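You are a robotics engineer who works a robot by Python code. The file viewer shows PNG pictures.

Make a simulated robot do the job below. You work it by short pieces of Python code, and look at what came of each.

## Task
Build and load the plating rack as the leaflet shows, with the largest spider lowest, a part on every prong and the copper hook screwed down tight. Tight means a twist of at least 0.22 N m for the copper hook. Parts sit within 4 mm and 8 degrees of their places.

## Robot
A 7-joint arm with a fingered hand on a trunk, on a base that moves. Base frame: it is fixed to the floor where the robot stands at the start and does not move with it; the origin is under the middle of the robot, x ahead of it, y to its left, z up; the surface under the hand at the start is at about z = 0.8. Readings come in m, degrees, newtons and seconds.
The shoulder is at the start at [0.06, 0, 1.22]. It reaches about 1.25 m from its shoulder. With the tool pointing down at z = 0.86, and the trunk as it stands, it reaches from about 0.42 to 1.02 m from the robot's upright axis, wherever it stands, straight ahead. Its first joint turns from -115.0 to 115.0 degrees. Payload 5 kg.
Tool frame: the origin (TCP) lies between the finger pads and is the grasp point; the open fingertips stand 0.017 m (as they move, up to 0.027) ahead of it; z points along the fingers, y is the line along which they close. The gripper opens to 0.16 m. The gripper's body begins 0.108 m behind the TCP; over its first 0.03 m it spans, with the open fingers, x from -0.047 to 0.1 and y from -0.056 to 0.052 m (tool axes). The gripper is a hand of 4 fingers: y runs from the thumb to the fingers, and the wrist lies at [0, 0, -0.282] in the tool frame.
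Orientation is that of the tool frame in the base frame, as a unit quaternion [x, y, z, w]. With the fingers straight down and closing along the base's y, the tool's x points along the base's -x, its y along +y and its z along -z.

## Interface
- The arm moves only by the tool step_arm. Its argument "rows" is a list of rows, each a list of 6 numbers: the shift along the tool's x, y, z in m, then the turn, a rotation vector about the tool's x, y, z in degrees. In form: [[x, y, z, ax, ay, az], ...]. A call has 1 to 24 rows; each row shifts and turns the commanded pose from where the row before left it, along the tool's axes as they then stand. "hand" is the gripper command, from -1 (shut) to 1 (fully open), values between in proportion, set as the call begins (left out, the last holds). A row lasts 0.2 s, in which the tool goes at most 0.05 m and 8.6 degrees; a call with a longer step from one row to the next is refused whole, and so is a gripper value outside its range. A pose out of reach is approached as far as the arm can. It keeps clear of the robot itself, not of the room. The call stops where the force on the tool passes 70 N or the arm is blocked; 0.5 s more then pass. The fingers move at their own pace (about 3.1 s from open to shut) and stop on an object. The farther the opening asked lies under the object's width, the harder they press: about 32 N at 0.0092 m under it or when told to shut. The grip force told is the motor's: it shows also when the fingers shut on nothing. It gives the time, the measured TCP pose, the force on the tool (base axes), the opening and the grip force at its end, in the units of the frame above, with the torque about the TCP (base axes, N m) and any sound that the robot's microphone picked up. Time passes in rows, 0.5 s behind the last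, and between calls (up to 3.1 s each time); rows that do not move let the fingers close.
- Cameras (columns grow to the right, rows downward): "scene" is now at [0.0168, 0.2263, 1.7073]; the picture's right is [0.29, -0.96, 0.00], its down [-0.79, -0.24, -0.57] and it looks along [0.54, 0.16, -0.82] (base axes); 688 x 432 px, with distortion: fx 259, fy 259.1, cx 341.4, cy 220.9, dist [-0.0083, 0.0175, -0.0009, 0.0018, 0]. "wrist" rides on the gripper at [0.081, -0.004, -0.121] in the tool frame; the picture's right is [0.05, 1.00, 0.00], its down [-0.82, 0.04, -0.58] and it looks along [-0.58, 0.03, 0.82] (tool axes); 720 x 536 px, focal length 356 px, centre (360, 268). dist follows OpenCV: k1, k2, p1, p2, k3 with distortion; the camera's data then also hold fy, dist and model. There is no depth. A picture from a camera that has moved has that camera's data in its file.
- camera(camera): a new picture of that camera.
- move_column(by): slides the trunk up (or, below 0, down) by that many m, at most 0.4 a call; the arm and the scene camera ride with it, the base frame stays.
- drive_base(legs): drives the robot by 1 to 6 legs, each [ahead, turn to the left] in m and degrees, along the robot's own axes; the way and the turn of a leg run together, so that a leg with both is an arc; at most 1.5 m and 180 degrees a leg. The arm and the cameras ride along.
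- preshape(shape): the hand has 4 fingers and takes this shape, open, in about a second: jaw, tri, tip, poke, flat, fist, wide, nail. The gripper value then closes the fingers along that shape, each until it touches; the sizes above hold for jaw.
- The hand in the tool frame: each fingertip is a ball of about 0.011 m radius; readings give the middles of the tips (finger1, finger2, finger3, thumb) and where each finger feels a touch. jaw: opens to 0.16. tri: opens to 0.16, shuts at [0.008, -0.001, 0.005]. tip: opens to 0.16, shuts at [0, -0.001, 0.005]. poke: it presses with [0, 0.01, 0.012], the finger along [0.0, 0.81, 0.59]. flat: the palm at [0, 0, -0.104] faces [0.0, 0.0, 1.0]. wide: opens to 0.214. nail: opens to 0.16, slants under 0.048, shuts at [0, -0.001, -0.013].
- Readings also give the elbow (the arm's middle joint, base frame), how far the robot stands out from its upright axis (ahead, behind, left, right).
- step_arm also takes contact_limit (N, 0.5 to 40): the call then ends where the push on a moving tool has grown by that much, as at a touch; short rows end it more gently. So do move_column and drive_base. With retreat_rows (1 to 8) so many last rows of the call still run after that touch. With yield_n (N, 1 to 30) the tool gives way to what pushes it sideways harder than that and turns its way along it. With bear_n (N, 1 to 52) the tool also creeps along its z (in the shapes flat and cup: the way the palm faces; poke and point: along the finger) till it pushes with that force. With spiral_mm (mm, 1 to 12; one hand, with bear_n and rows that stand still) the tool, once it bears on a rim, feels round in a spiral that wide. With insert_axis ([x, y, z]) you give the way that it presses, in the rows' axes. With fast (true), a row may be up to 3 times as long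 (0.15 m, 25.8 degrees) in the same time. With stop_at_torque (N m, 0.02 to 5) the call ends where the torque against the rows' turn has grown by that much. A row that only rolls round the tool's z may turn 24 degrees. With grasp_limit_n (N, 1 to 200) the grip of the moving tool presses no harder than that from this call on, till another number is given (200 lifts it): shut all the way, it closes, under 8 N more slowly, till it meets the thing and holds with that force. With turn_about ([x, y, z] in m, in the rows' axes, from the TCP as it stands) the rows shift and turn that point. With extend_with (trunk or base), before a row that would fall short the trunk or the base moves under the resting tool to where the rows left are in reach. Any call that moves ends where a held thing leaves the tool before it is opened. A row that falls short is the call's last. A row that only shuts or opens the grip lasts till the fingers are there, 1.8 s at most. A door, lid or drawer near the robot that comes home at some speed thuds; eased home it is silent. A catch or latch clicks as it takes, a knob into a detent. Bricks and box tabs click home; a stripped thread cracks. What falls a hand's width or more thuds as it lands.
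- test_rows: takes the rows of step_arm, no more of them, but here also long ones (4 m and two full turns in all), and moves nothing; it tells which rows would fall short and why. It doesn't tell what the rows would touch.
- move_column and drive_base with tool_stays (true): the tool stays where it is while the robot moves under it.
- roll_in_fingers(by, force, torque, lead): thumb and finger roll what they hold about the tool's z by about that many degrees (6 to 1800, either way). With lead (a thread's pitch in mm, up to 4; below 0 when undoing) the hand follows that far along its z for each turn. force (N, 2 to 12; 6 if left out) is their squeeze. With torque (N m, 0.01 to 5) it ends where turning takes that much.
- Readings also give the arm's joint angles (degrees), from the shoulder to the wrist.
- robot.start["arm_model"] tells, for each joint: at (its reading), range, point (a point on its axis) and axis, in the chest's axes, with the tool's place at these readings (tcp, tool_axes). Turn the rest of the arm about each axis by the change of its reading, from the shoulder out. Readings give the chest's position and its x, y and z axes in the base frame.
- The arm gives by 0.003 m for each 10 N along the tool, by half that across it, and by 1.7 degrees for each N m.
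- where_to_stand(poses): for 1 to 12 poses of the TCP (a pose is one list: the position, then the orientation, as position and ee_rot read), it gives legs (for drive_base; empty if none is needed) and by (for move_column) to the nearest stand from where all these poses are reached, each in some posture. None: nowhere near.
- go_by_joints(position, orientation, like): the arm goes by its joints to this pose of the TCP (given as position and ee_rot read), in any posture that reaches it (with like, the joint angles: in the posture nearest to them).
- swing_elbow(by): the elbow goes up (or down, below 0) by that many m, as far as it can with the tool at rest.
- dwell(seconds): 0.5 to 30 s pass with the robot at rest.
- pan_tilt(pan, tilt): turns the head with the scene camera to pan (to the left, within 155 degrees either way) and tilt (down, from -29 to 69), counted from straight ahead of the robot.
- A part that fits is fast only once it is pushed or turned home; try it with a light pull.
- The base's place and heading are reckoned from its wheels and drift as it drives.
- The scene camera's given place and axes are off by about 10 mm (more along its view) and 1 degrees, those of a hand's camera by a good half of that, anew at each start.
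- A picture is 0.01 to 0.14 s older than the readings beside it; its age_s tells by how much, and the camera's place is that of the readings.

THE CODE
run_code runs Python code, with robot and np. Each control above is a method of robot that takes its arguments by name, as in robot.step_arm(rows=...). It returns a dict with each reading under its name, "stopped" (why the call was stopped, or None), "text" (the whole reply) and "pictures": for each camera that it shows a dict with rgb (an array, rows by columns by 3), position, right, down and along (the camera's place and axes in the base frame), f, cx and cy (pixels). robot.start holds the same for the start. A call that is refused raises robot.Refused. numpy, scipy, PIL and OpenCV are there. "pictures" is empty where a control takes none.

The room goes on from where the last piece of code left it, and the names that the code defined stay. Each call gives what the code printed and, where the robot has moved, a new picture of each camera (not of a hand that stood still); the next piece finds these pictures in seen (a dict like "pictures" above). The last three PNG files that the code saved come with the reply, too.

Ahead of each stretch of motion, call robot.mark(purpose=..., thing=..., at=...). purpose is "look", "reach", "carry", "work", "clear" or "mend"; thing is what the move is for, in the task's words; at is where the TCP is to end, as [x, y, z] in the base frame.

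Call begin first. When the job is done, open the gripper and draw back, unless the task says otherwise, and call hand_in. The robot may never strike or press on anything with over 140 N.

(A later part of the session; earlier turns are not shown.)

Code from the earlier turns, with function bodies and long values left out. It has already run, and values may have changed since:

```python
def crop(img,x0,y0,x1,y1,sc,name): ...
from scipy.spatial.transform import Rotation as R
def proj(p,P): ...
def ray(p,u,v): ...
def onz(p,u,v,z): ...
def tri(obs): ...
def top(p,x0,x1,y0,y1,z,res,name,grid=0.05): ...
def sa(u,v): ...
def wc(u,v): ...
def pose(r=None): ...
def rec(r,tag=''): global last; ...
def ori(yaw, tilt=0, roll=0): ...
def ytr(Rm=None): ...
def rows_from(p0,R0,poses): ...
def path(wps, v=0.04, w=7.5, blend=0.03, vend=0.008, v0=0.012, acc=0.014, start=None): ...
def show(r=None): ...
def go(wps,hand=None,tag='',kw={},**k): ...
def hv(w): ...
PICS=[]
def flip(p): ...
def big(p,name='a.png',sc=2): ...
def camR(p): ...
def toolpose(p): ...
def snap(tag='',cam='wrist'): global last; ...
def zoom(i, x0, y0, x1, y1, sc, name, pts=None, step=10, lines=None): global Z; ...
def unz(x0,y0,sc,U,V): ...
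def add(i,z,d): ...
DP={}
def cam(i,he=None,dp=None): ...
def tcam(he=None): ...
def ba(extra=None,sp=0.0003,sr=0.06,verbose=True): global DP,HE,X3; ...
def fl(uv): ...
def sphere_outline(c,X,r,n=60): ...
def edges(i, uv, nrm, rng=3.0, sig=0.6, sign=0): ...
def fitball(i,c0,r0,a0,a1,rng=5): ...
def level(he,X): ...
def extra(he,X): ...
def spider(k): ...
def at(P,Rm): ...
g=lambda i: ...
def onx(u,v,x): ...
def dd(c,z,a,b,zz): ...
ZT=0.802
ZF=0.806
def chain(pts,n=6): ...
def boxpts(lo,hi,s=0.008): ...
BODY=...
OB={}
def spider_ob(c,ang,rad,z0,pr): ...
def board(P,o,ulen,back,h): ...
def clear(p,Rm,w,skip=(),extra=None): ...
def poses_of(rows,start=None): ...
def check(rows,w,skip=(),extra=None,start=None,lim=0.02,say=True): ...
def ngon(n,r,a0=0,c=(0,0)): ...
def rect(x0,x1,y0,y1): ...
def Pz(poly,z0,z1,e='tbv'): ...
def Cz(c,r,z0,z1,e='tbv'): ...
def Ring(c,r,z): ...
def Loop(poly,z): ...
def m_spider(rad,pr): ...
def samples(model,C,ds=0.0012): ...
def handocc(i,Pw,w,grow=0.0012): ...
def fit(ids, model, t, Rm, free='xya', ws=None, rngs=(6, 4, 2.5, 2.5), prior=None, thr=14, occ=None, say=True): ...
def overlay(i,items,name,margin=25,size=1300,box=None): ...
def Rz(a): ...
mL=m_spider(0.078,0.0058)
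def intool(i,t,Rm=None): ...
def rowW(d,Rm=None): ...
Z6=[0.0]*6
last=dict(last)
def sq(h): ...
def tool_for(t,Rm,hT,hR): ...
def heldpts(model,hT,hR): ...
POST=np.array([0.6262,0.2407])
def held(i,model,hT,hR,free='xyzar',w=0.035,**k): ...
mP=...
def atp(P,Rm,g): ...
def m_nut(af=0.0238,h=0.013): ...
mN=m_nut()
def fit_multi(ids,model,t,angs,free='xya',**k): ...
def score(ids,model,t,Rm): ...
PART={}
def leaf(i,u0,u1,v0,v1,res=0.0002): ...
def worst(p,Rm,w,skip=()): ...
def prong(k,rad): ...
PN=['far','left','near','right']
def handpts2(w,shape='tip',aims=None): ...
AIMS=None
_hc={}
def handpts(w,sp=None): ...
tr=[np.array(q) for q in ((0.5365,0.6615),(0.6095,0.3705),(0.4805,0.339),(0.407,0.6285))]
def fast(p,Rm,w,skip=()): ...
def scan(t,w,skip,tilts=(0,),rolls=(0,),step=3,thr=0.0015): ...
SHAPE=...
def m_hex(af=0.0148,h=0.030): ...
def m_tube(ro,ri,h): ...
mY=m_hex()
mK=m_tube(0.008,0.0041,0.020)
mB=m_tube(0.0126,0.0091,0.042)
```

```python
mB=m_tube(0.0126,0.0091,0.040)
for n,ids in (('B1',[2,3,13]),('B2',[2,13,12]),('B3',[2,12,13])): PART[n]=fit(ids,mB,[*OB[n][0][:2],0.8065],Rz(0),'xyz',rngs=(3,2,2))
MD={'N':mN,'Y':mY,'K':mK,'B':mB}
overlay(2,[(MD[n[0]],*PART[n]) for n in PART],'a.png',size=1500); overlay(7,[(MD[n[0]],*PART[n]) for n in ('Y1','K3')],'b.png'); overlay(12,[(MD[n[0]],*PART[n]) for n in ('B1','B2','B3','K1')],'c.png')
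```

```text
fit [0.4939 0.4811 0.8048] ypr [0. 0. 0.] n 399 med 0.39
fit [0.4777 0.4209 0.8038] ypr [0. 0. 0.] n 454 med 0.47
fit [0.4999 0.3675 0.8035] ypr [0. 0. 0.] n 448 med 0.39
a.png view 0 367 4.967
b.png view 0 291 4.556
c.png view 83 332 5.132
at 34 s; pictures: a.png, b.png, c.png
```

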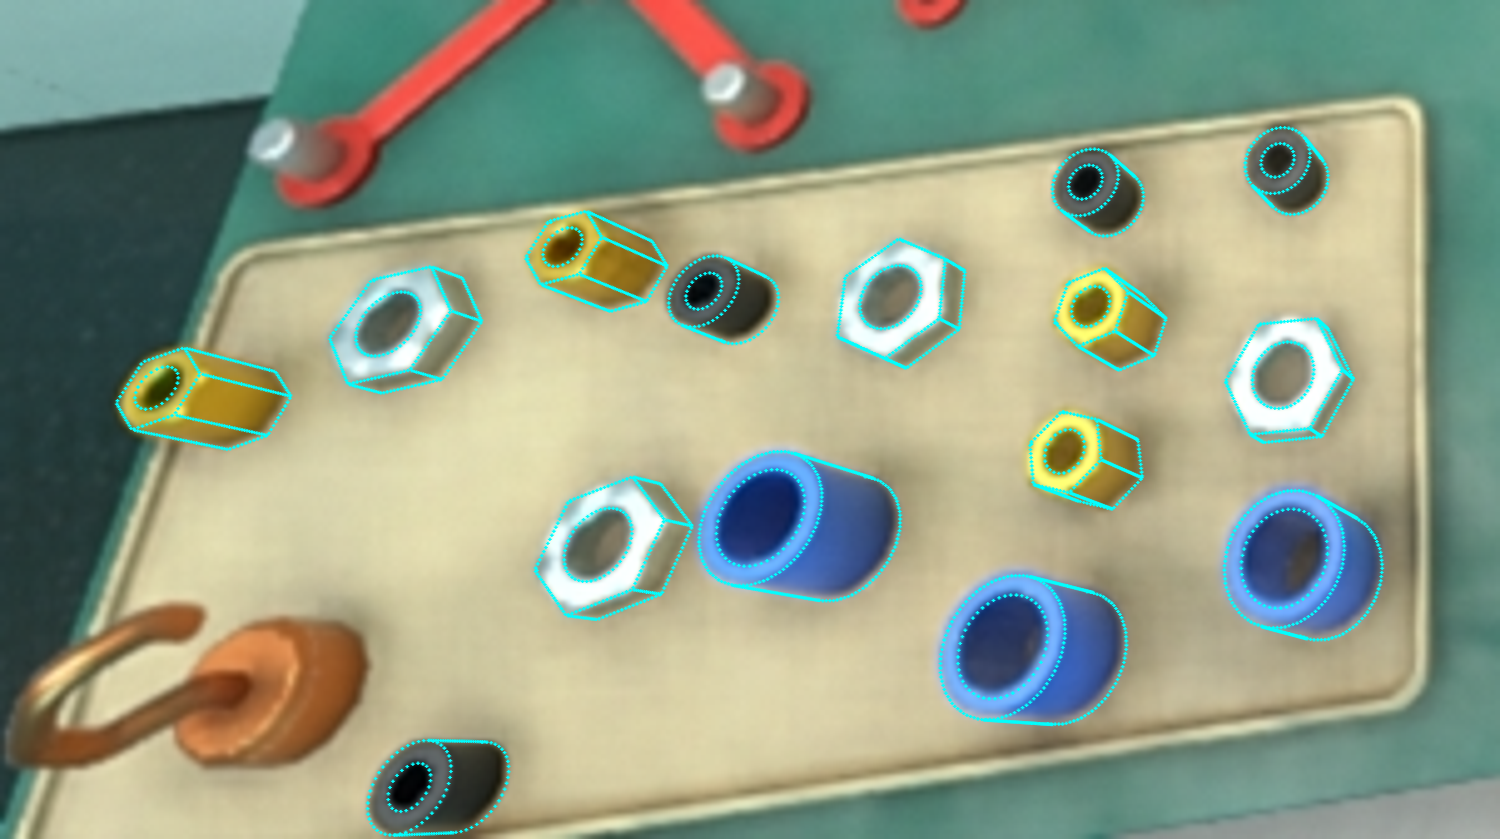

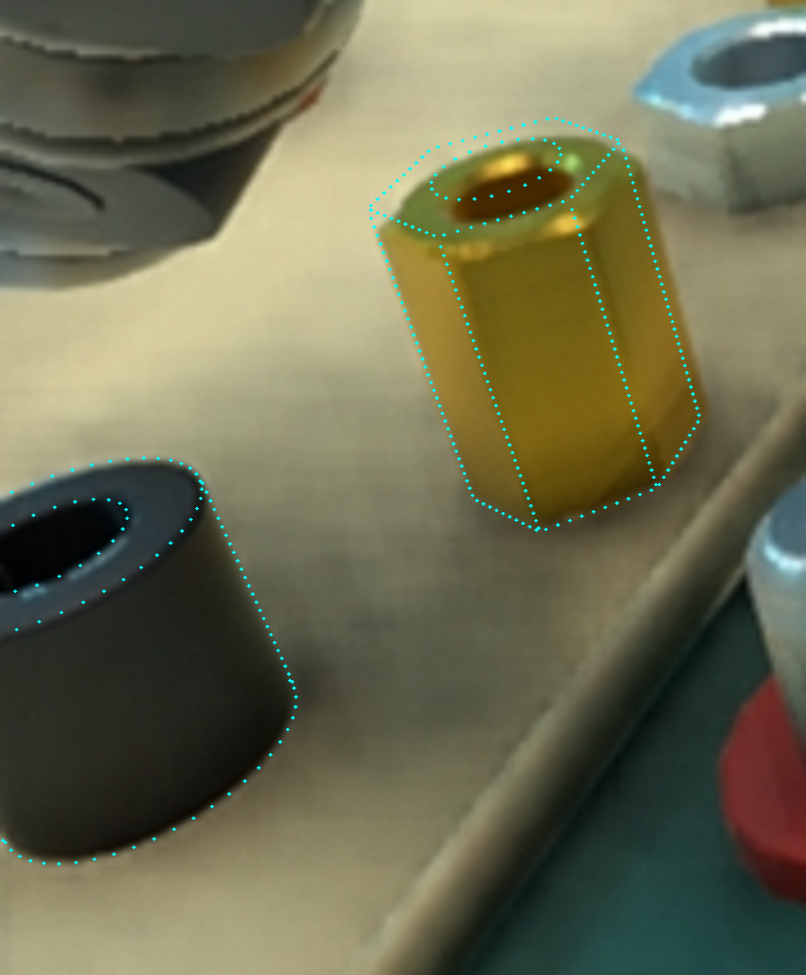

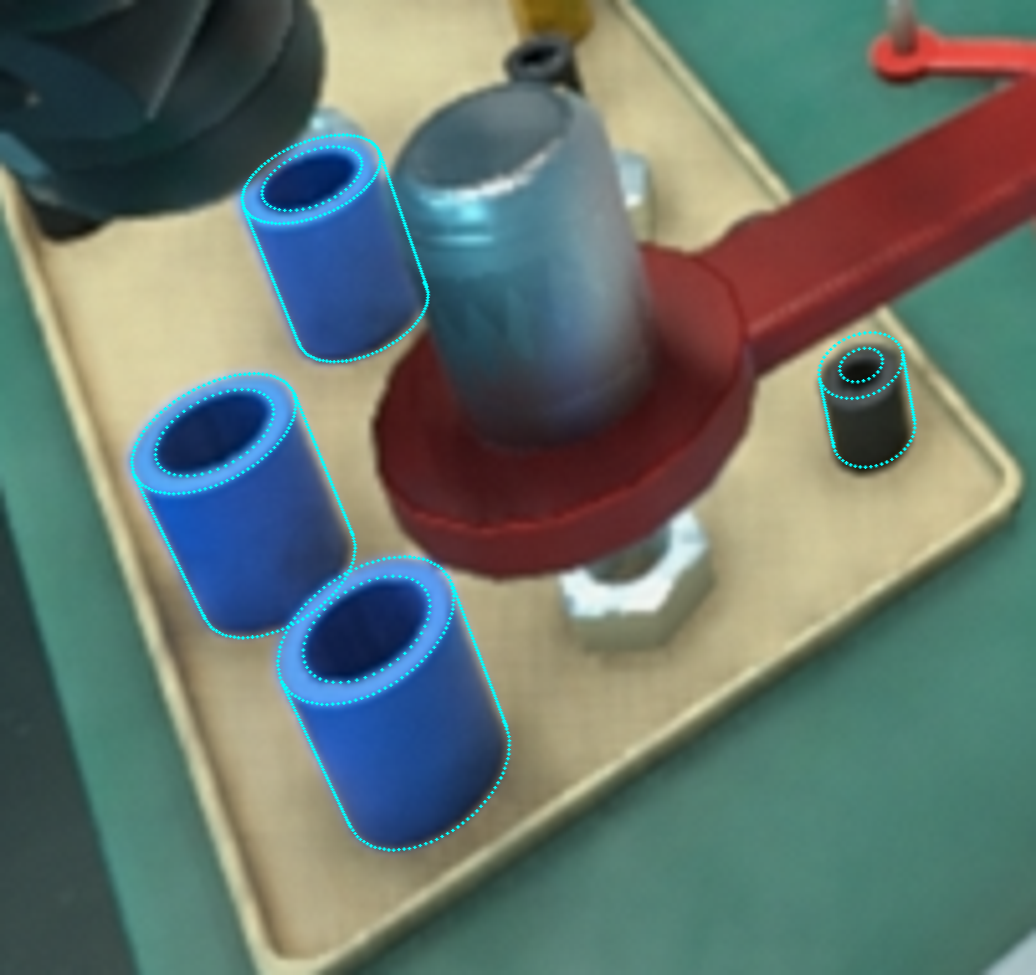

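```python
ZF=0.805; mY=m_hex(0.0150,0.028); MD['Y']=mY
for n,ids in (('Y1',[2,3,7]),('Y2',[2,3,0]),('Y3',[2,3]),('Y4',[2,3])): PART[n]=fit_multi(ids,mY,[*PART[n][0][:2],0.8055],range(0,60,15),'xya',rngs=(3,2,2))
DIM={'N':(0.0135,0.0135),'Y':(0.0085,0.029),'K':(0.008,0.021),'B':(0.0126,0.0405)}
for n,(t,Rm) in PART.items(): OB[n]=[(t[0],t[1],DIM[n[0]][0],ZF,ZF+DIM[n[0]][1])]
def detail(p,Rm,w,skip,lim=0.008):
    return [(n,round(d*1e3,1),pp) for n,(d,pp) in sorted(clear(p,Rm,w,skip).items(),key=lambda x:x[1][0]) if d<lim]
t=PART['N3'][0].copy(); t[2]=ZF
for y in (-111,-108,-105,-102,-99,66,69,72,75,78):
    for ro in (0,4): print(y,ro,[(a,float(b),c) for a,b,c in detail(*at(t+[0,0,0.0145+ro*0.0004],ori(y,0,ro)),0.032,('N3','table'))])
```

```text
best 38.5 [0.5426 0.5597 0.8055] [48.7  0.   0. ]
best 45.4 [0.5444 0.4294 0.8055] [60.5  0.   0. ]
best 47.1 [0.5147 0.4248 0.8055] [19.7  0.   0. ]
best 45.2 [0.5027 0.6365 0.8055] [-5.4  0.   0. ]
-111 0 [('spL', -9.9, 'spare'), ('spS', -0.5, 'spare'), ('post', -0.2, 'spare'), ('B2', 1.6, 'th'), ('B3', 3.9, 'th'), ('rim', 5.6, 'f2'), ('Y3', 6.6, 'th')]
-111 4 [('spL', -8.3, 'spare'), ('B2', -1.1, 'th'), ('B3', 4.0, 'th'), ('spS', 6.3, 'spare'), ('Y3', 6.6, 'th'), ('rim', 7.6, 'f2')]
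-108 0 [('spL', -5.0, 'spare'), ('post', -0.2, 'spare'), ('spS', 0.0, 'spare'), ('B3', 2.1, 'th'), ('B2', 2.6, 'th'), ('rim', 6.6, 'f2'), ('K1', 7.3, 'f2')]
-108 4 [('spL', -3.3, 'spare'), ('B2', -0.1, 'th'), ('B3', 2.2, 'th'), ('spS', 6.7, 'spare')]
-105 0 [('spL', 0.0, 'spare'), ('B3', 0.3, 'th'), ('post', 0.3, 'spare'), ('spS', 3.0, 'spare'), ('B2', 3.9, 'th'), ('K1', 5.4, 'f2'), ('rim', 7.7, 'f2')]
-105 4 [('B3', 0.4, 'th'), ('B2', 1.3, 'th'), ('spL', 1.8, 'spare'), ('K1', 6.6, 'f2')]
-102 0 [('B3', -1.6, 'th'), ('post', 2.7, 'spare'), ('K1', 3.5, 'f2'), ('spL', 5.0, 'spare'), ('B2', 5.3, 'th'), ('spS', 7.6, 'spare')]
-102 4 [('B3', -1.4, 'th'), ('B2', 3.0, 'th'), ('K1', 5.0, 'f2'), ('spL', 6.4, 'spare')]
-99 0 [('B3', -3.6, 'th'), ('K1', 1.7, 'f2'), ('post', 6.4, 'spare'), ('B2', 6.9, 'th')]
-99 4 [('B3', -3.4, 'th'), ('K1', 3.5, 'f2'), ('B2', 4.8, 'th')]
66 0 [('B2', -1.7, 'f2'), ('rim', 1.2, 'th'), ('Y3', 6.8, 'f2'), ('B3', 7.7, 'f2')]
66 4 [('B2', 1.1, 'f2'), ('rim', 2.1, 'th'), ('Y3', 6.8, 'f2'), ('B3', 7.6, 'f2')]
69 0 [('B2', -0.6, 'f2'), ('rim', 2.0, 'th'), ('B3', 6.1, 'f2'), ('K1', 7.9, 'th')]
69 4 [('B2', 2.0, 'f2'), ('rim', 2.7, 'th'), ('B3', 6.1, 'f2'), ('K1', 7.6, 'th')]
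72 0 [('B2', 0.7, 'f2'), ('rim', 3.3, 'th'), ('B3', 4.5, 'f2'), ('K1', 6.3, 'th')]
72 4 [('B2', 3.2, 'f2'), ('rim', 3.8, 'th'), ('B3', 4.4, 'f2'), ('K1', 6.0, 'th')]
75 0 [('B2', 2.3, 'f2'), ('B3', 2.7, 'f2'), ('K1', 4.7, 'th'), ('rim', 4.8, 'th')]
75 4 [('B3', 2.7, 'f2'), ('K1', 4.4, 'th'), ('B2', 4.5, 'f2'), ('rim', 5.1, 'th')]
78 0 [('B3', 1.0, 'f2'), ('K1', 3.2, 'th'), ('B2', 4.1, 'f2'), ('rim', 6.2, 'th')]
78 4 [('B3', 0.9, 'f2'), ('K1', 2.8, 'th'), ('B2', 6.1, 'f2'), ('rim', 6.6, 'th')]
at 34 s; pictures: none, as the robot has not moved
```

```python
def run(rows,hand=None,tag='',**kw):
    while rows:
        a=dict(kw)
        if hand is not None: a['hand']=hand; hand=None
        n=len(rows) if len(rows)<=24 else (len(rows)+1)//2
        r=rec(robot.step_arm(rows=rows[:n],**a),tag); rows=rows[n:]
        if r['stopped']: break
    show(r); return r
def hd(a): return np.array([np.cos(np.radians(a)),np.sin(np.radians(a)),0])
def FL(p): return [round(float(v),4) for v in p]
p0,R0=pose()
w1=[(p0+[0,0,0.03]+hd(239)*0.004,R0),(p0+[0,0,0.06]+hd(225)*0.05,ori(62,26))]
rows1=path(w1,v0=0.008,acc=0.01,v=0.03,vend=0.03,blend=0.02)
AIMS=(0.044,0.02); m1=check(rows1,0.044); AIMS=None
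tN=PART['N4'][0]; yN=117.7
w2=[(np.array([0.50,0.27,0.935]),ori(80,10)),at([tN[0],tN[1],0.915],ori(yN)),at([tN[0],tN[1],0.865],ori(yN))]
rows2=path(w2,v0=0.03,blend=[0.05,0.04],start=w1[-1],vend=0.006,acc=0.011)
m2=check(rows2,0.044,start=w1[-1])
print(robot.test_rows(rows=(rows1+rows2)[:24])['text'])
```

```text
rows 4 end [0.5854 0.1985 0.9113] [62. 26.  0.] clear mm: [('spL', np.float64(8.3), 'th', 0), ('post', np.float64(9.0), 'f2', 0)]
rows 13 end [0.4851 0.5287 0.87  ] [117.7  -0.    0. ] clear mm: []
every row is in reach
fingertips at the last pose, as now bent (base frame): [[0.417, 0.459, 0.865], [0.466, 0.519, 0.865], [0.389, 0.512, 0.865], [0.509, 0.542, 0.867]]
at 34 s; pictures: scene, wrist
```

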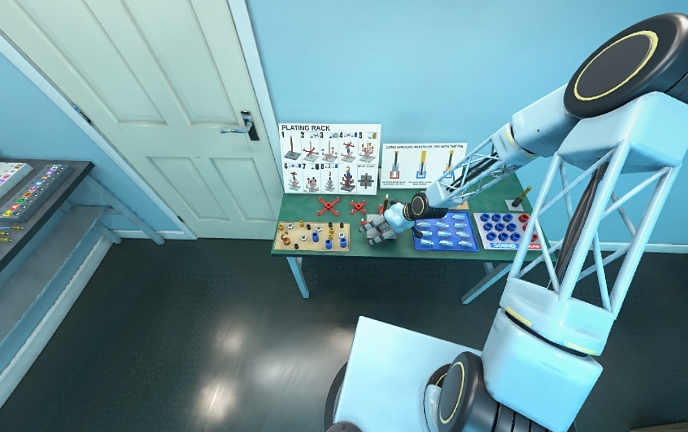

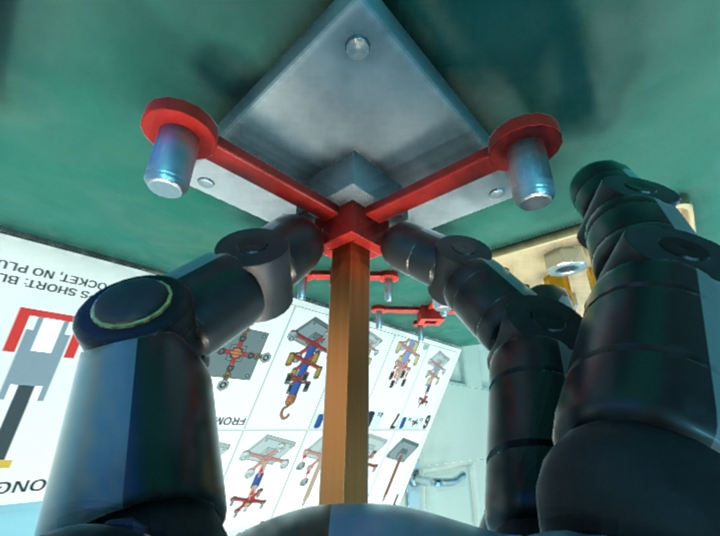

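```python
rows1=path(w1,v0=0.008,acc=0.01,v=0.03,vend=0.015,blend=0.02)
robot.mark(purpose='clear',thing='largest spider',at=FL(w1[-1][0]))
r=run([Z6]+rows1,hand=hv(0.044),tag='relL')
if not r['stopped']:
    robot.mark(purpose='reach',thing='steel nut',at=FL(at([tN[0],tN[1],0.819],ori(yN))[0]))
    rows2=path(w2,v0=0.015,blend=[0.05,0.04],start=w1[-1],vend=0.006,acc=0.011)
    r=run(rows2,hand=hv(0.032),tag='overN4')
def look(tag,w):
    snap(tag); PICS[-1]['w']=w; return len(PICS)-1
i=look('overN4',0.032)
t_,R_=fit(i,mN,*PART['N4'],'xya',rngs=(4,3,2))
overlay(i,[(mN,t_,R_)]+[(MD[n[0]],*PART[n]) for n in ('B1','Y1','K3','N1','K4')],'a.png')
```

```text
t 37.2 p [0.5875, 0.1991, 0.9095] ytr [62.24 26.04  0.21] F [1.1, 0.3, 0.5] T [0.0, 0.02, -0.02] w 0.0451 gf 0.1 stop None
    fingertips: [[0.0298, 0.1233, -0.0133], [0.0002, 0.0332, 0.0073], [-0.0303, 0.1231, -0.0151], [0.0001, -0.0346, 0.0034]]
    joint angles: [17.9, 41.1, 33.0, 130.4, -24.3, -1.5, -122.4]
    joints allow a turn about the tool's z of: [360.0, -110.0]
t 40.5 p [0.485, 0.5299, 0.8681] ytr [117.74  -0.12   0.2 ] F [0.1, 0.2, 0.9] T [0.0, -0.02, -0.02] w 0.0321 gf 0.0 stop None
    fingertips: [[0.0293, 0.1249, -0.0149], [0.0005, 0.025, 0.0055], [-0.0294, 0.1245, -0.014], [0.0009, -0.0274, 0.004]]
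    joint angles: [-30.9, 52.1, 27.8, 100.1, -37.1, 37.5, -127.9]
    joints allow a turn about the tool's z of: [360.0, -60.0]
pic 17 overN4 [0.485  0.5301 0.8682] [117.81  -0.     0.21]
fit [0.4874 0.529  0.8064] ypr [58.  0.  0.] n 119 med 0.29
a.png view 265 224 3.707
at 40 s; pictures: scene, wrist, a.png
```

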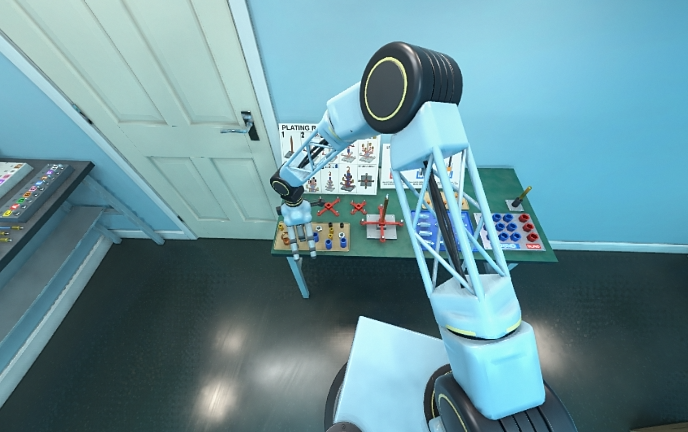

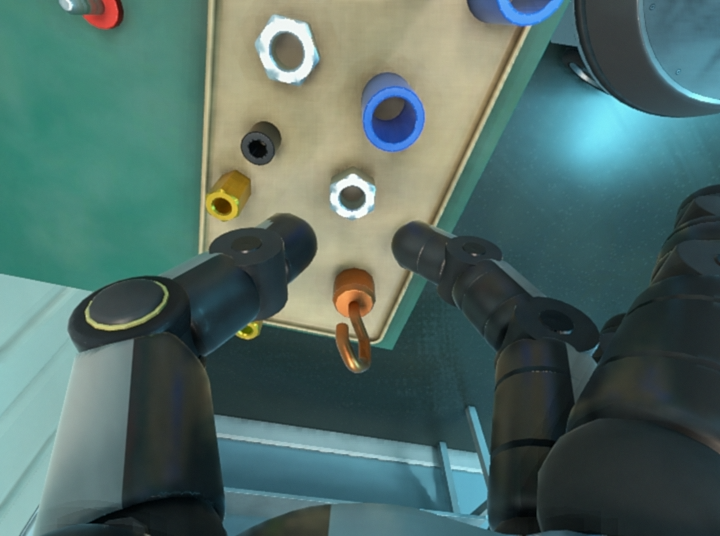

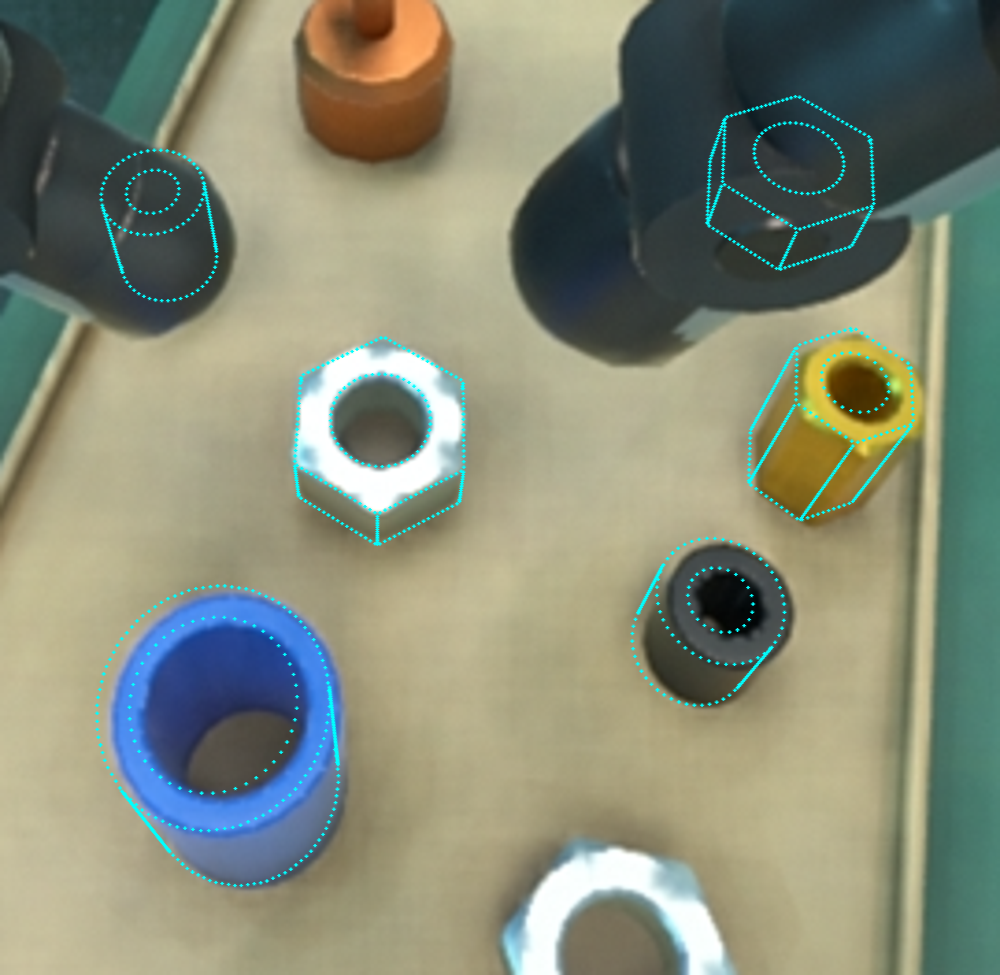

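```python
def merged(items):
    m=[]
    for model,t,Rm in items:
        M=Rm.as_matrix()[:2,:2]
        for s in model:
            s=dict(s); s['poly']=s['poly']@M.T+t[:2]
            if 'c' in s: s['c']=M@s['c']+t[:2]
            for k in ('z','z0','z1'):
                if k in s: s[k]=s[k]+t[2]
            m.append(s)
    return m
def register(i,items,rngs=(6,4,2.5,2),occ=None,prior=0.003):
    global last
    DP[i]=np.zeros(6)
    t,_=fit(i,merged(items),[0,0,0],Rz(0),'xyz',rngs=rngs,prior=np.array([prior]*3+[1]*3),occ=occ,say=False)
    DP[i]=np.r_[-t,0,0,0]; print('register mm',np.round(-t*1e3,1))
    if i==len(PICS)-1: last=dict(last); last['position']=list(PICS[i]['pos']-t)
def intool(i,t,Rm=None):
    d=PICS[i]; Rt=R.from_quat(d['q']); return Rt.inv().apply(t-d['pos']-DP.get(i,np.zeros(6))[:3]),(Rt.inv()*Rm if Rm is not None else None)
def held(i,model,hT,hR,free='xyzar',w=None,**k):
    d=PICS[i]; Rt=R.from_quat(d['q']); t,Rm=fit(i,model,d['pos']+DP.get(i,np.zeros(6))[:3]+Rt.apply(hT),Rt*hR,free,ws=w,**k)
    a,b=intool(i,t,Rm); print('in tool',np.round(a*1e3,1),'change mm',np.round((a-hT)*1e3,1),'deg',np.round((b*hR.inv()).as_rotvec(degrees=True),1)); return t,Rm,a,b
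def tray_items(i,near=0.12):
    p=PICS[i]['pos']; return [(MD[n[0]],*PART[n]) for n in PART if np.linalg.norm(PART[n][0][:2]-p[:2])<near]
for n in PART: PART[n]=(np.r_[PART[n][0][:2],0.8055],PART[n][1])
register(i,tray_items(i))
t_,R_=fit(i,mN,*PART['N4'],'xya',rngs=(4,3,2))
fit(i,mN,t_,R_,'xyza',rngs=(3,2))
overlay(i,tray_items(i),'a.png')
```

```text
register mm [-1.4 -0.3  0.7]
fit [0.4856 0.5293 0.8055] ypr [57.7  0.   0. ] n 119 med 0.28
fit [0.4854 0.5296 0.8045] ypr [57.9  0.   0. ] n 119 med 0.28
a.png view 129 170 2.664
at 40 s; pictures: a.png
```

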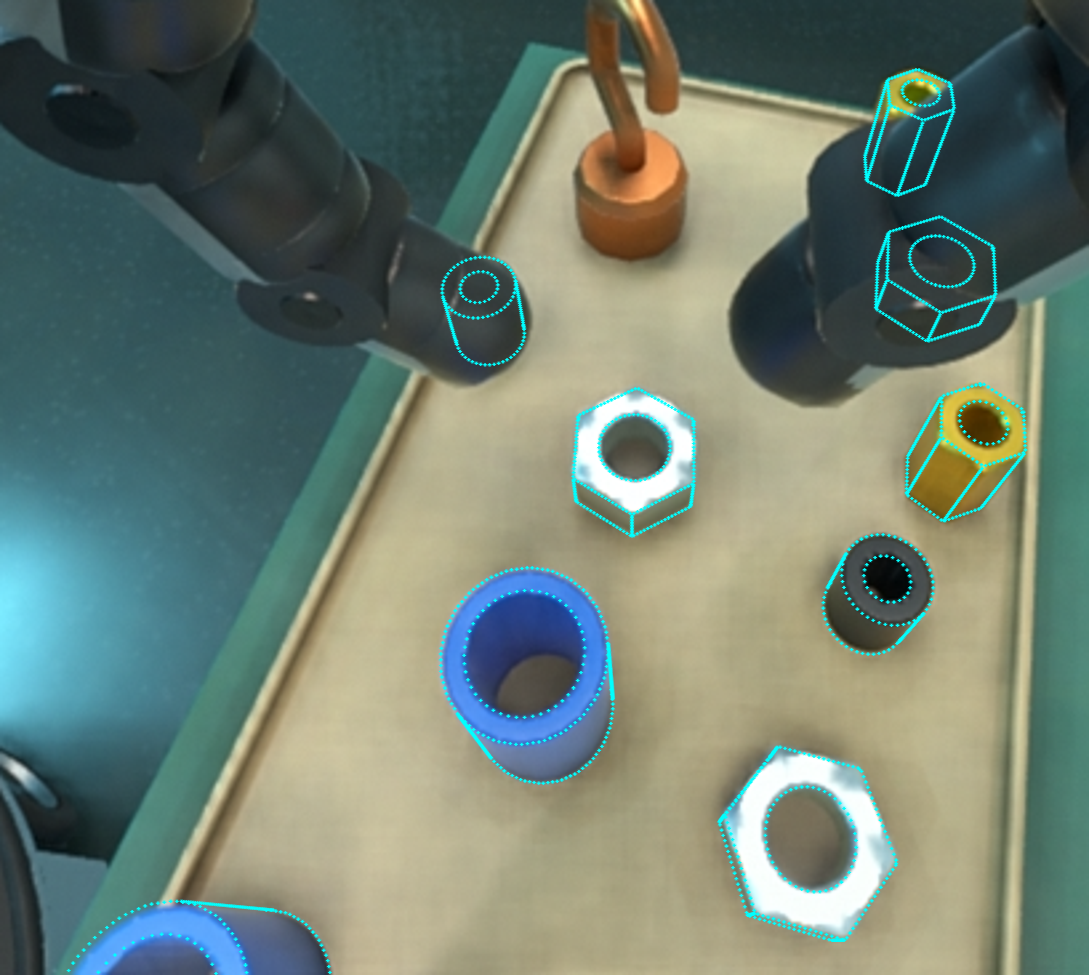

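```python
G=np.array([0,-0.001,0.005])
AIMS=(0.05,0.035)
wps=[at([t_[0],t_[1],0.845],ori(117.8)),at([t_[0],t_[1],0.8175],ori(117.8))]
k=dict(v0=0.005,acc=0.002,v=0.005,vend=0.002,blend=0.004)
m=check(path(wps,**k),0.031,skip=('N4','table'))
r=go(wps,kw=dict(contact_limit=2.5),tag='downN4',**k)
i=look('downN4',0.032)
register(i,tray_items(i))
t_,R_=fit(i,mN,t_,R_,'xya',rngs=(4,3,2)); print('nut top in tool',np.round(intool(i,t_+[0,0,0.013])[0]*1e3,1))
overlay(i,[(mN,t_,R_)],'a.png',margin=90)
```

```text
rows 11 end [0.4847 0.5288 0.8225] [117.8  -0.    0. ] clear mm: [('Y1', np.float64(5.3), 'th', 10), ('K3', np.float64(8.5), 'th', 10), ('rim', np.float64(11.0), 'f2', 10), ('K4', np.float64(12.9), 'f2', 10)]
t 43.0 p [0.4863, 0.5299, 0.8226] ytr [117.9   -0.14  -0.22] F [-0.1, -0.5, 0.0] T [-0.02, -0.02, -0.02] w 0.0321 gf 0.0 stop None
    fingertips: [[0.0293, 0.1249, -0.0149], [0.0005, 0.025, 0.0055], [-0.0294, 0.1245, -0.014], [0.0009, -0.0274, 0.004]]
    joint angles: [-32.7, 55.8, 25.3, 99.2, -39.5, 34.0, -125.9]
    joints allow a turn about the tool's z of: [360.0, -60.0]
pic 18 downN4 [0.4862 0.5295 0.8233] [ 1.1786e+02 -9.0000e-02 -2.3000e-01]
register mm [-1.2  0.4 -0.1]
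fit [0.4855 0.5293 0.8055] ypr [58.8  0.   0. ] n 99 med 0.36
nut top in tool [ 0.7 -0.2  4.8]
a.png view 245 175 3.963
at 43 s; pictures: scene, wrist, a.png
```

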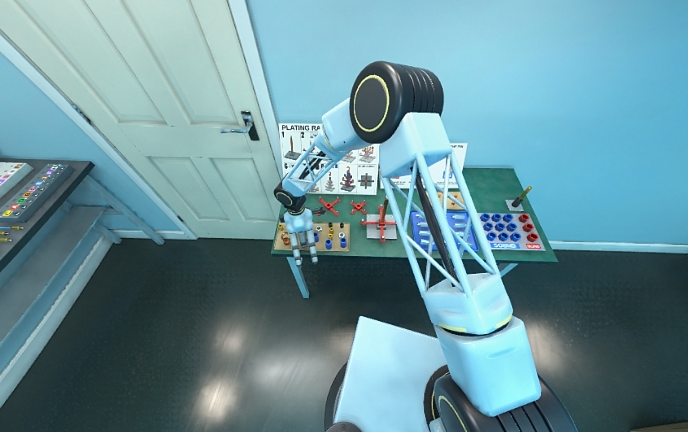

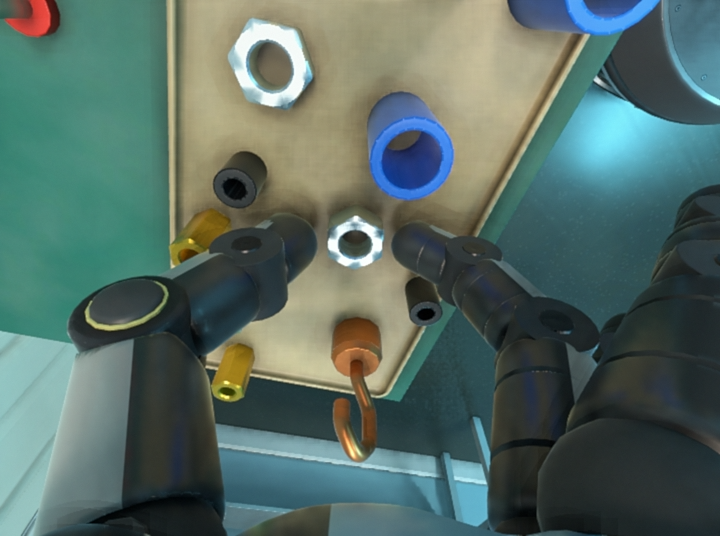

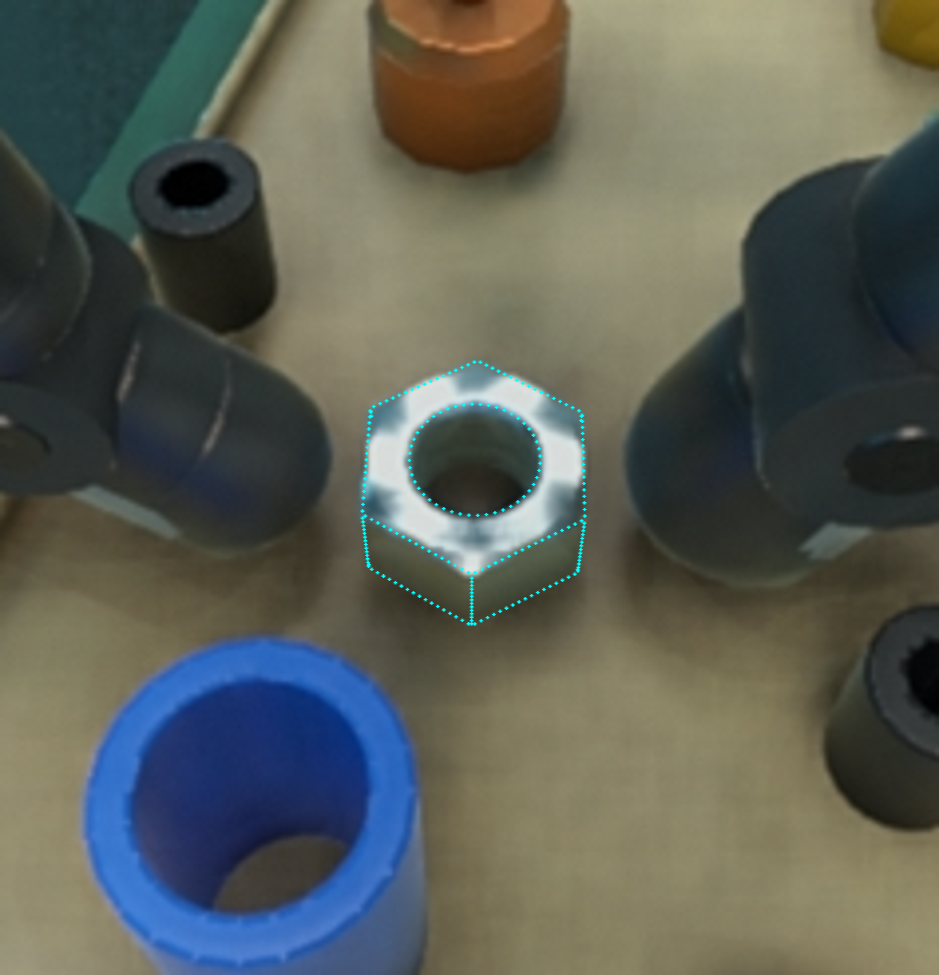

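```python
r=run([rowW([0,0,-0.001]),Z6,Z6],hand=hv(0.015),grasp_limit_n=7,tag='gripN4')
i=look('gripN4',0.024)
register(i,[it for it in tray_items(i) if it[1] is not PART['N4'][0]])
t_,R_=fit(i,mN,t_,R_,'xya',rngs=(4,3,2)); hT,hR=intool(i,t_,R_); print('nut top in tool',np.round(intool(i,t_+[0,0,0.013])[0]*1e3,1))
overlay(i,[(mN,t_,R_)],'a.png',margin=60)
```

```text
t 44.5 p [0.4876, 0.5297, 0.8224] ytr [ 1.1784e+02 -8.0000e-02 -3.1000e-01] F [0.5, 0.8, 2.8] T [0.07, -0.05, 0.02] w 0.021 gf 7.0 stop None
    mean force: [-0.1, 0.42, 1.85]
    fingertips: [[0.0296, 0.1119, -0.0049], [-0.0005, 0.0189, 0.006], [-0.0298, 0.1077, -0.0021], [-0.0003, -0.0229, 0.0049]]
    touch: [-, [-0.0002, 0.0115, 0.0064], -, [-0.0004, -0.0162, 0.0095]]
    joint angles: [-32.7, 55.8, 25.1, 99.3, -39.7, 33.8, -125.8]
    joints allow a turn about the tool's z of: [360.0, -60.0]
pic 19 gripN4 [0.486  0.5292 0.8225] [ 1.1773e+02 -4.0000e-02 -4.2000e-01]
register mm [-0.4  0.3  0.5]
fit [0.4866 0.5302 0.8055] ypr [60.4  0.   0. ] n 86 med 0.37
nut top in tool [-0.2 -1.2  4.5]
a.png view 278 203 5.242
at 45 s; pictures: scene, wrist, a.png
```

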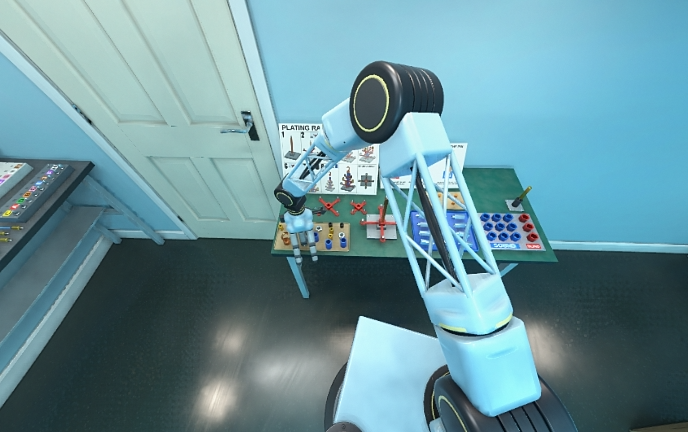

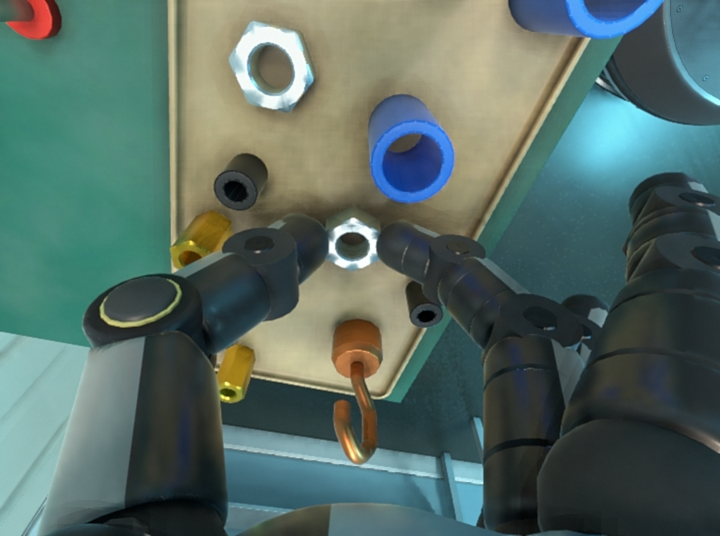

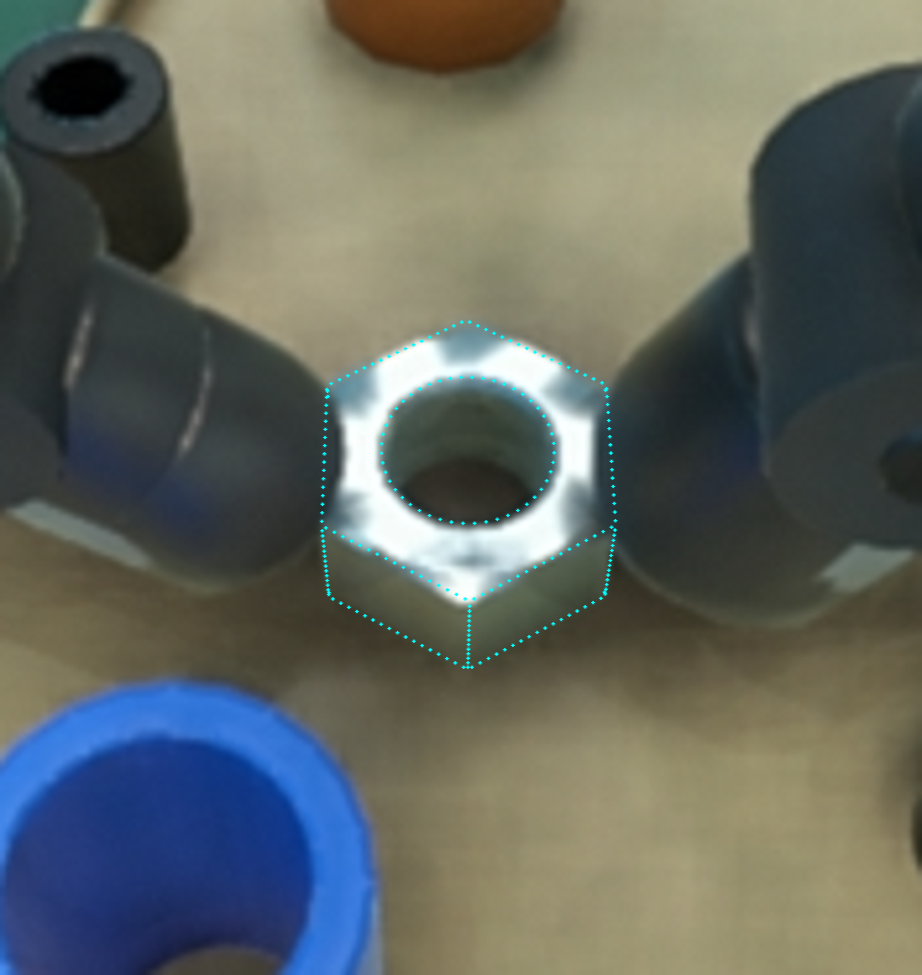

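```python
del OB['N4']; del PART['N4']
def nutpose(P,yaw,hT): Rm=ori(yaw); return np.array(P,float)-Rm.apply(hT),Rm
q=prong(3,0.078); p0,R0=pose()
wps=[(p0+[0,0,0.06],R0),(np.array([0.50,0.25,0.90]),ori(85)),nutpose([q[0]-0.06,q[1]-0.04,0.88],74,hT),nutpose([*q,0.875],74,hT),nutpose([*q,0.862],74,hT)]
k=dict(v0=0.006,acc=0.009,v=0.038,vend=0.004,blend=[0.03,0.08,0.04,0.008])
m=check(path(wps,**k),0.024,skip=('table',),extra=heldpts(mN,hT,hR))
print(robot.test_rows(rows=path(wps,**k)[:24])['text'])
if m>0.005:
    robot.mark(purpose='carry',thing='steel nut',at=FL(nutpose([*q,0.834],74,hT)[0]))
    r=go(wps,tag='overPr',**k)
    i=look('overPr',0.024)
    RACK=[(mL,np.r_[POST,0.830],Rz(14.3)),(mP,np.r_[POST,0],Rz(14))]
    t_,R_,hT,hR=held(i,mN,hT,hR,prior=np.array([0.002]*3+[0.1]*3))
    overlay(i,RACK+[(mN,t_,R_)],'a.png')
```

```text
rows 19 end [0.644  0.1651 0.8795] [74. -0.  0.] clear mm: [('Y1', np.float64(8.8), 'th', 0), ('post', np.float64(9.5), 'body', 17), ('K3', np.float64(10.5), 'th', 0), ('spL', np.float64(10.7), 'held', 18), ('K4', np.float64(13.0), 'f2', 0), ('rim', np.float64(15.7), 'f2', 0), ('B1', np.float64(16.7), 'held', 3)]
every row is in reach
fingertips at the last pose, as now bent (base frame): [[0.531, 0.167, 0.884], [0.628, 0.17, 0.872], [0.551, 0.223, 0.88], [0.669, 0.159, 0.874]]
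t 48.7 p [0.6472, 0.1636, 0.8784] ytr [74.31 -0.37  0.28] F [0.2, -0.6, -0.4] T [0.0, 0.01, 0.04] w 0.0209 gf 7.8 stop None
    fingertips: [[0.0301, 0.0943, 0.0045], [-0.0005, 0.0189, 0.006], [-0.0299, 0.1017, 0.0023], [-0.0003, -0.0229, 0.0049]]
    touch: [-, [0.0002, 0.0107, 0.0061], -, [0.0002, -0.0133, 0.0054]]
    joint angles: [-1.0, 44.5, 18.5, 111.3, -27.8, 29.0, -125.0]
    joints allow a turn about the tool's z of: [360.0, -80.0]
pic 20 overPr [0.6466 0.1635 0.8796] [74.34 -0.42  0.09]
fit [0.648  0.1636 0.8616] ypr [14.5 -0.9  0.9] n 99 med 0.23
in tool [-0.6 -1.4 18. ] change mm [-0.4 -0.3  0.5] deg [ 0.8 -1.6  2.6]
a.png view 133 0 2.519
at 49 s; pictures: scene, wrist, a.png
```

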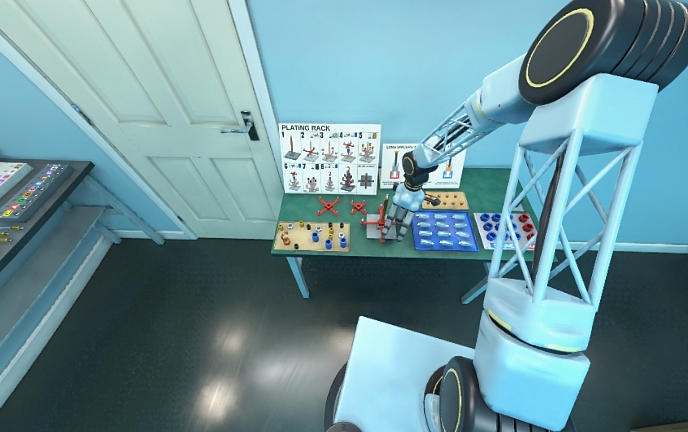

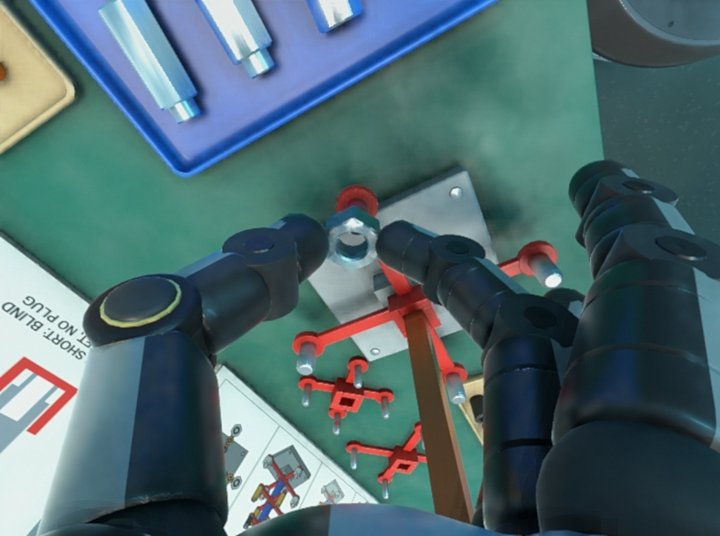

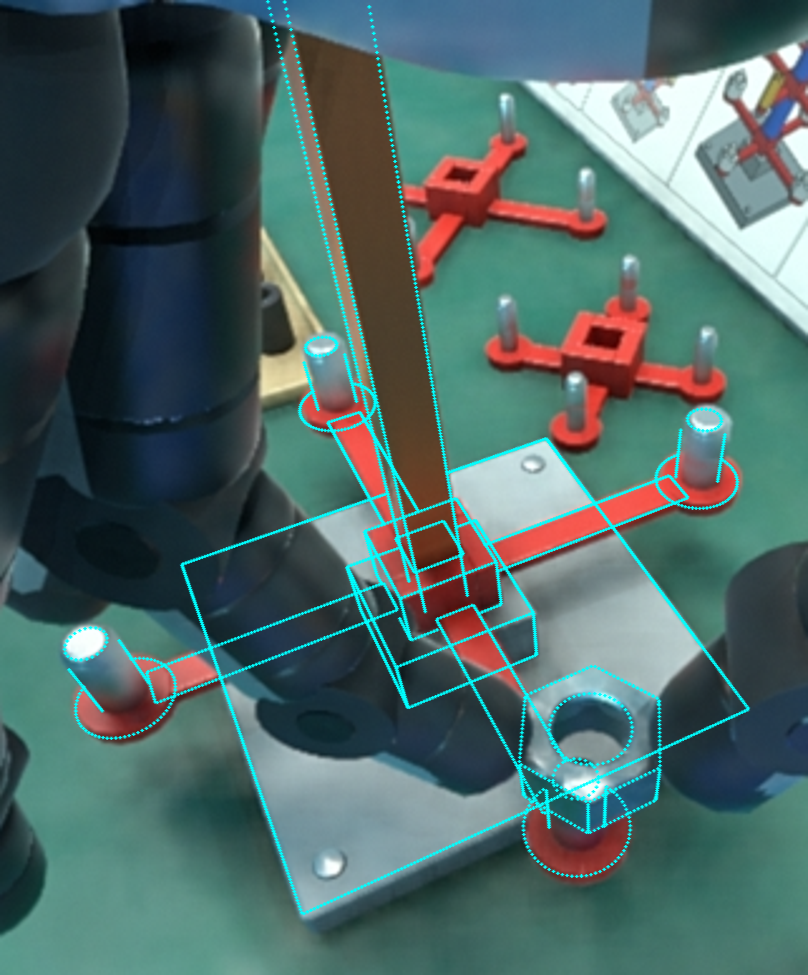

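```python
import re,ast
def tipsat(row):
    r=robot.test_rows(rows=[row]); m=re.search(r'\(base frame\): (\[\[.*\]\])',r['text'])
    return np.array(ast.literal_eval(m.group(1))) if m else r['text']
def cmd_rot():
    A=[]
    for k in range(2):
        a=[0.0]*6; b=[0.0]*6; a[k]=1.9; b[k]=-1.9; A.append((tipsat(a)-tipsat(b)).mean(0)/3.8)
    U,_,Vt=np.linalg.svd(np.c_[A[0],A[1],np.cross(A[0],A[1])]); return R.from_matrix(U@Vt)
print(robot.test_rows(rows=[[1.9,0,0,0,0,0]])['text'])
Rc=cmd_rot(); print('cmd',ytr(Rc),'meas',ytr())
print(tipsat(Z6)-Rc.apply(np.array(last['fingertips'])),pose()[0])
def notbehind(i,t,rad=0.016,h=0.013):
    c=cam(i); uv0=proj(c,[t+[0,0,h/2]])[0]; rr=rad*356/np.linalg.norm(t-c['position'])*1.15
    return lambda P,uv:np.linalg.norm(uv-uv0,axis=1)>rr
oc=notbehind(i,t_)
register(i,RACK,occ=oc)
tS,RS=fit(i,mL,[*POST,0.830],Rz(14.3),'xya',occ=lambda P,uv:oc(P,uv)&(np.linalg.norm(P[:,:2]-POST,axis=1)>0.02),rngs=(3,2,2))
t_,R_,hT,hR=held(i,mN,hT,hR,prior=np.array([0.002]*3+[0.1]*3))
print('prong',tS+RS.apply([0,-0.078,0]))
overlay(i,[(mL,tS,RS),(mN,t_,R_)],'a.png',box=(300,240,430,370))
```

```text
Traceback (most recent call last):
  File "code47", line 11, in <module>
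    print(robot.test_rows(rows=[[1.9,0,0,0,0,0]])['text'])
          ~~~~~~~~~~~~~~~^^^^^^^^^^^^^^^^^^^^^^^^
Refused: 1.9 is not a number from -1.5 to 1.5
at 49 s; pictures: none, as the robot has not moved
```

```python
def cmd_rot():
    A=[]
    for k in range(2):
        a=[0.0]*6; b=[0.0]*6; a[k]=1.4; b[k]=-1.4; A.append((tipsat(a)-tipsat(b)).mean(0)/2.8)
    U,_,Vt=np.linalg.svd(np.c_[A[0],A[1],np.cross(A[0],A[1])]); return R.from_matrix(U@Vt)
print(robot.test_rows(rows=[[1.4,0,0,0,0,0]])['text'])
def notbehind(i,t,rad=0.016,h=0.013):
    c=cam(i); uv0=proj(c,[t+[0,0,h/2]])[0]; rr=rad*356/np.linalg.norm(t-c['position'])*1.15
    return lambda P,uv:np.linalg.norm(uv-uv0,axis=1)>rr
Rc=cmd_rot(); print('cmd',ytr(Rc),'meas',ytr())
print(tipsat(Z6)-Rc.apply(np.array(last['fingertips'])),pose()[0])
oc=notbehind(i,t_)
register(i,RACK,occ=oc)
tS,RS=fit(i,mL,[*POST,0.830],Rz(14.3),'xya',occ=lambda P,uv:oc(P,uv)&(np.linalg.norm(P[:,:2]-POST,axis=1)>0.02),rngs=(3,2,2))
t_,R_,hT,hR=held(i,mN,hT,hR,prior=np.array([0.002]*3+[0.1]*3))
print('prong',tS+RS.apply([0,-0.078,0]))
overlay(i,[(mL,tS,RS),(mN,t_,R_)],'a.png',box=(300,240,430,370))
```

```text
would fall short: row 1 (row 1: joint 7 at its end (1 is at the shoulder); short by 0.599 m and 0.0 degrees; no clear posture reaches the last pose from here; with extend_with the robot looks for a place from which the rows are in reach)
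fingertips at the last pose, as now bent (base frame): [[0.166, -1.185, 0.876], [0.246, -1.177, 0.875], [0.175, -1.125, 0.879], [0.287, -1.188, 0.876]]
cmd [74.17 -0.1   0.26] meas [74.34 -0.42  0.09]
[[0.64695481 0.16523922 0.87702519]
 [0.64607545 0.16436672 0.87791645]
 [0.64669809 0.16549482 0.87789935]
 [0.64691019 0.16496013 0.87900271]] [0.64661 0.16346 0.87961]
register mm [-0.4  2.1 -2. ]
fit [0.6264 0.2416 0.83  ] ypr [14.1  0.   0. ] n 433 med 0.32
fit [0.6477 0.1657 0.8595] ypr [14.5 -0.8  1. ] n 101 med 0.2
in tool [-0.7 -1.4 18.1] change mm [-0.1  0.   0.1] deg [-0.1 -0.1 -0. ]
prong [0.64546142 0.16592733 0.83      ]
a.png view 300 240 7.5
at 49 s; pictures: scene, wrist, a.png
```

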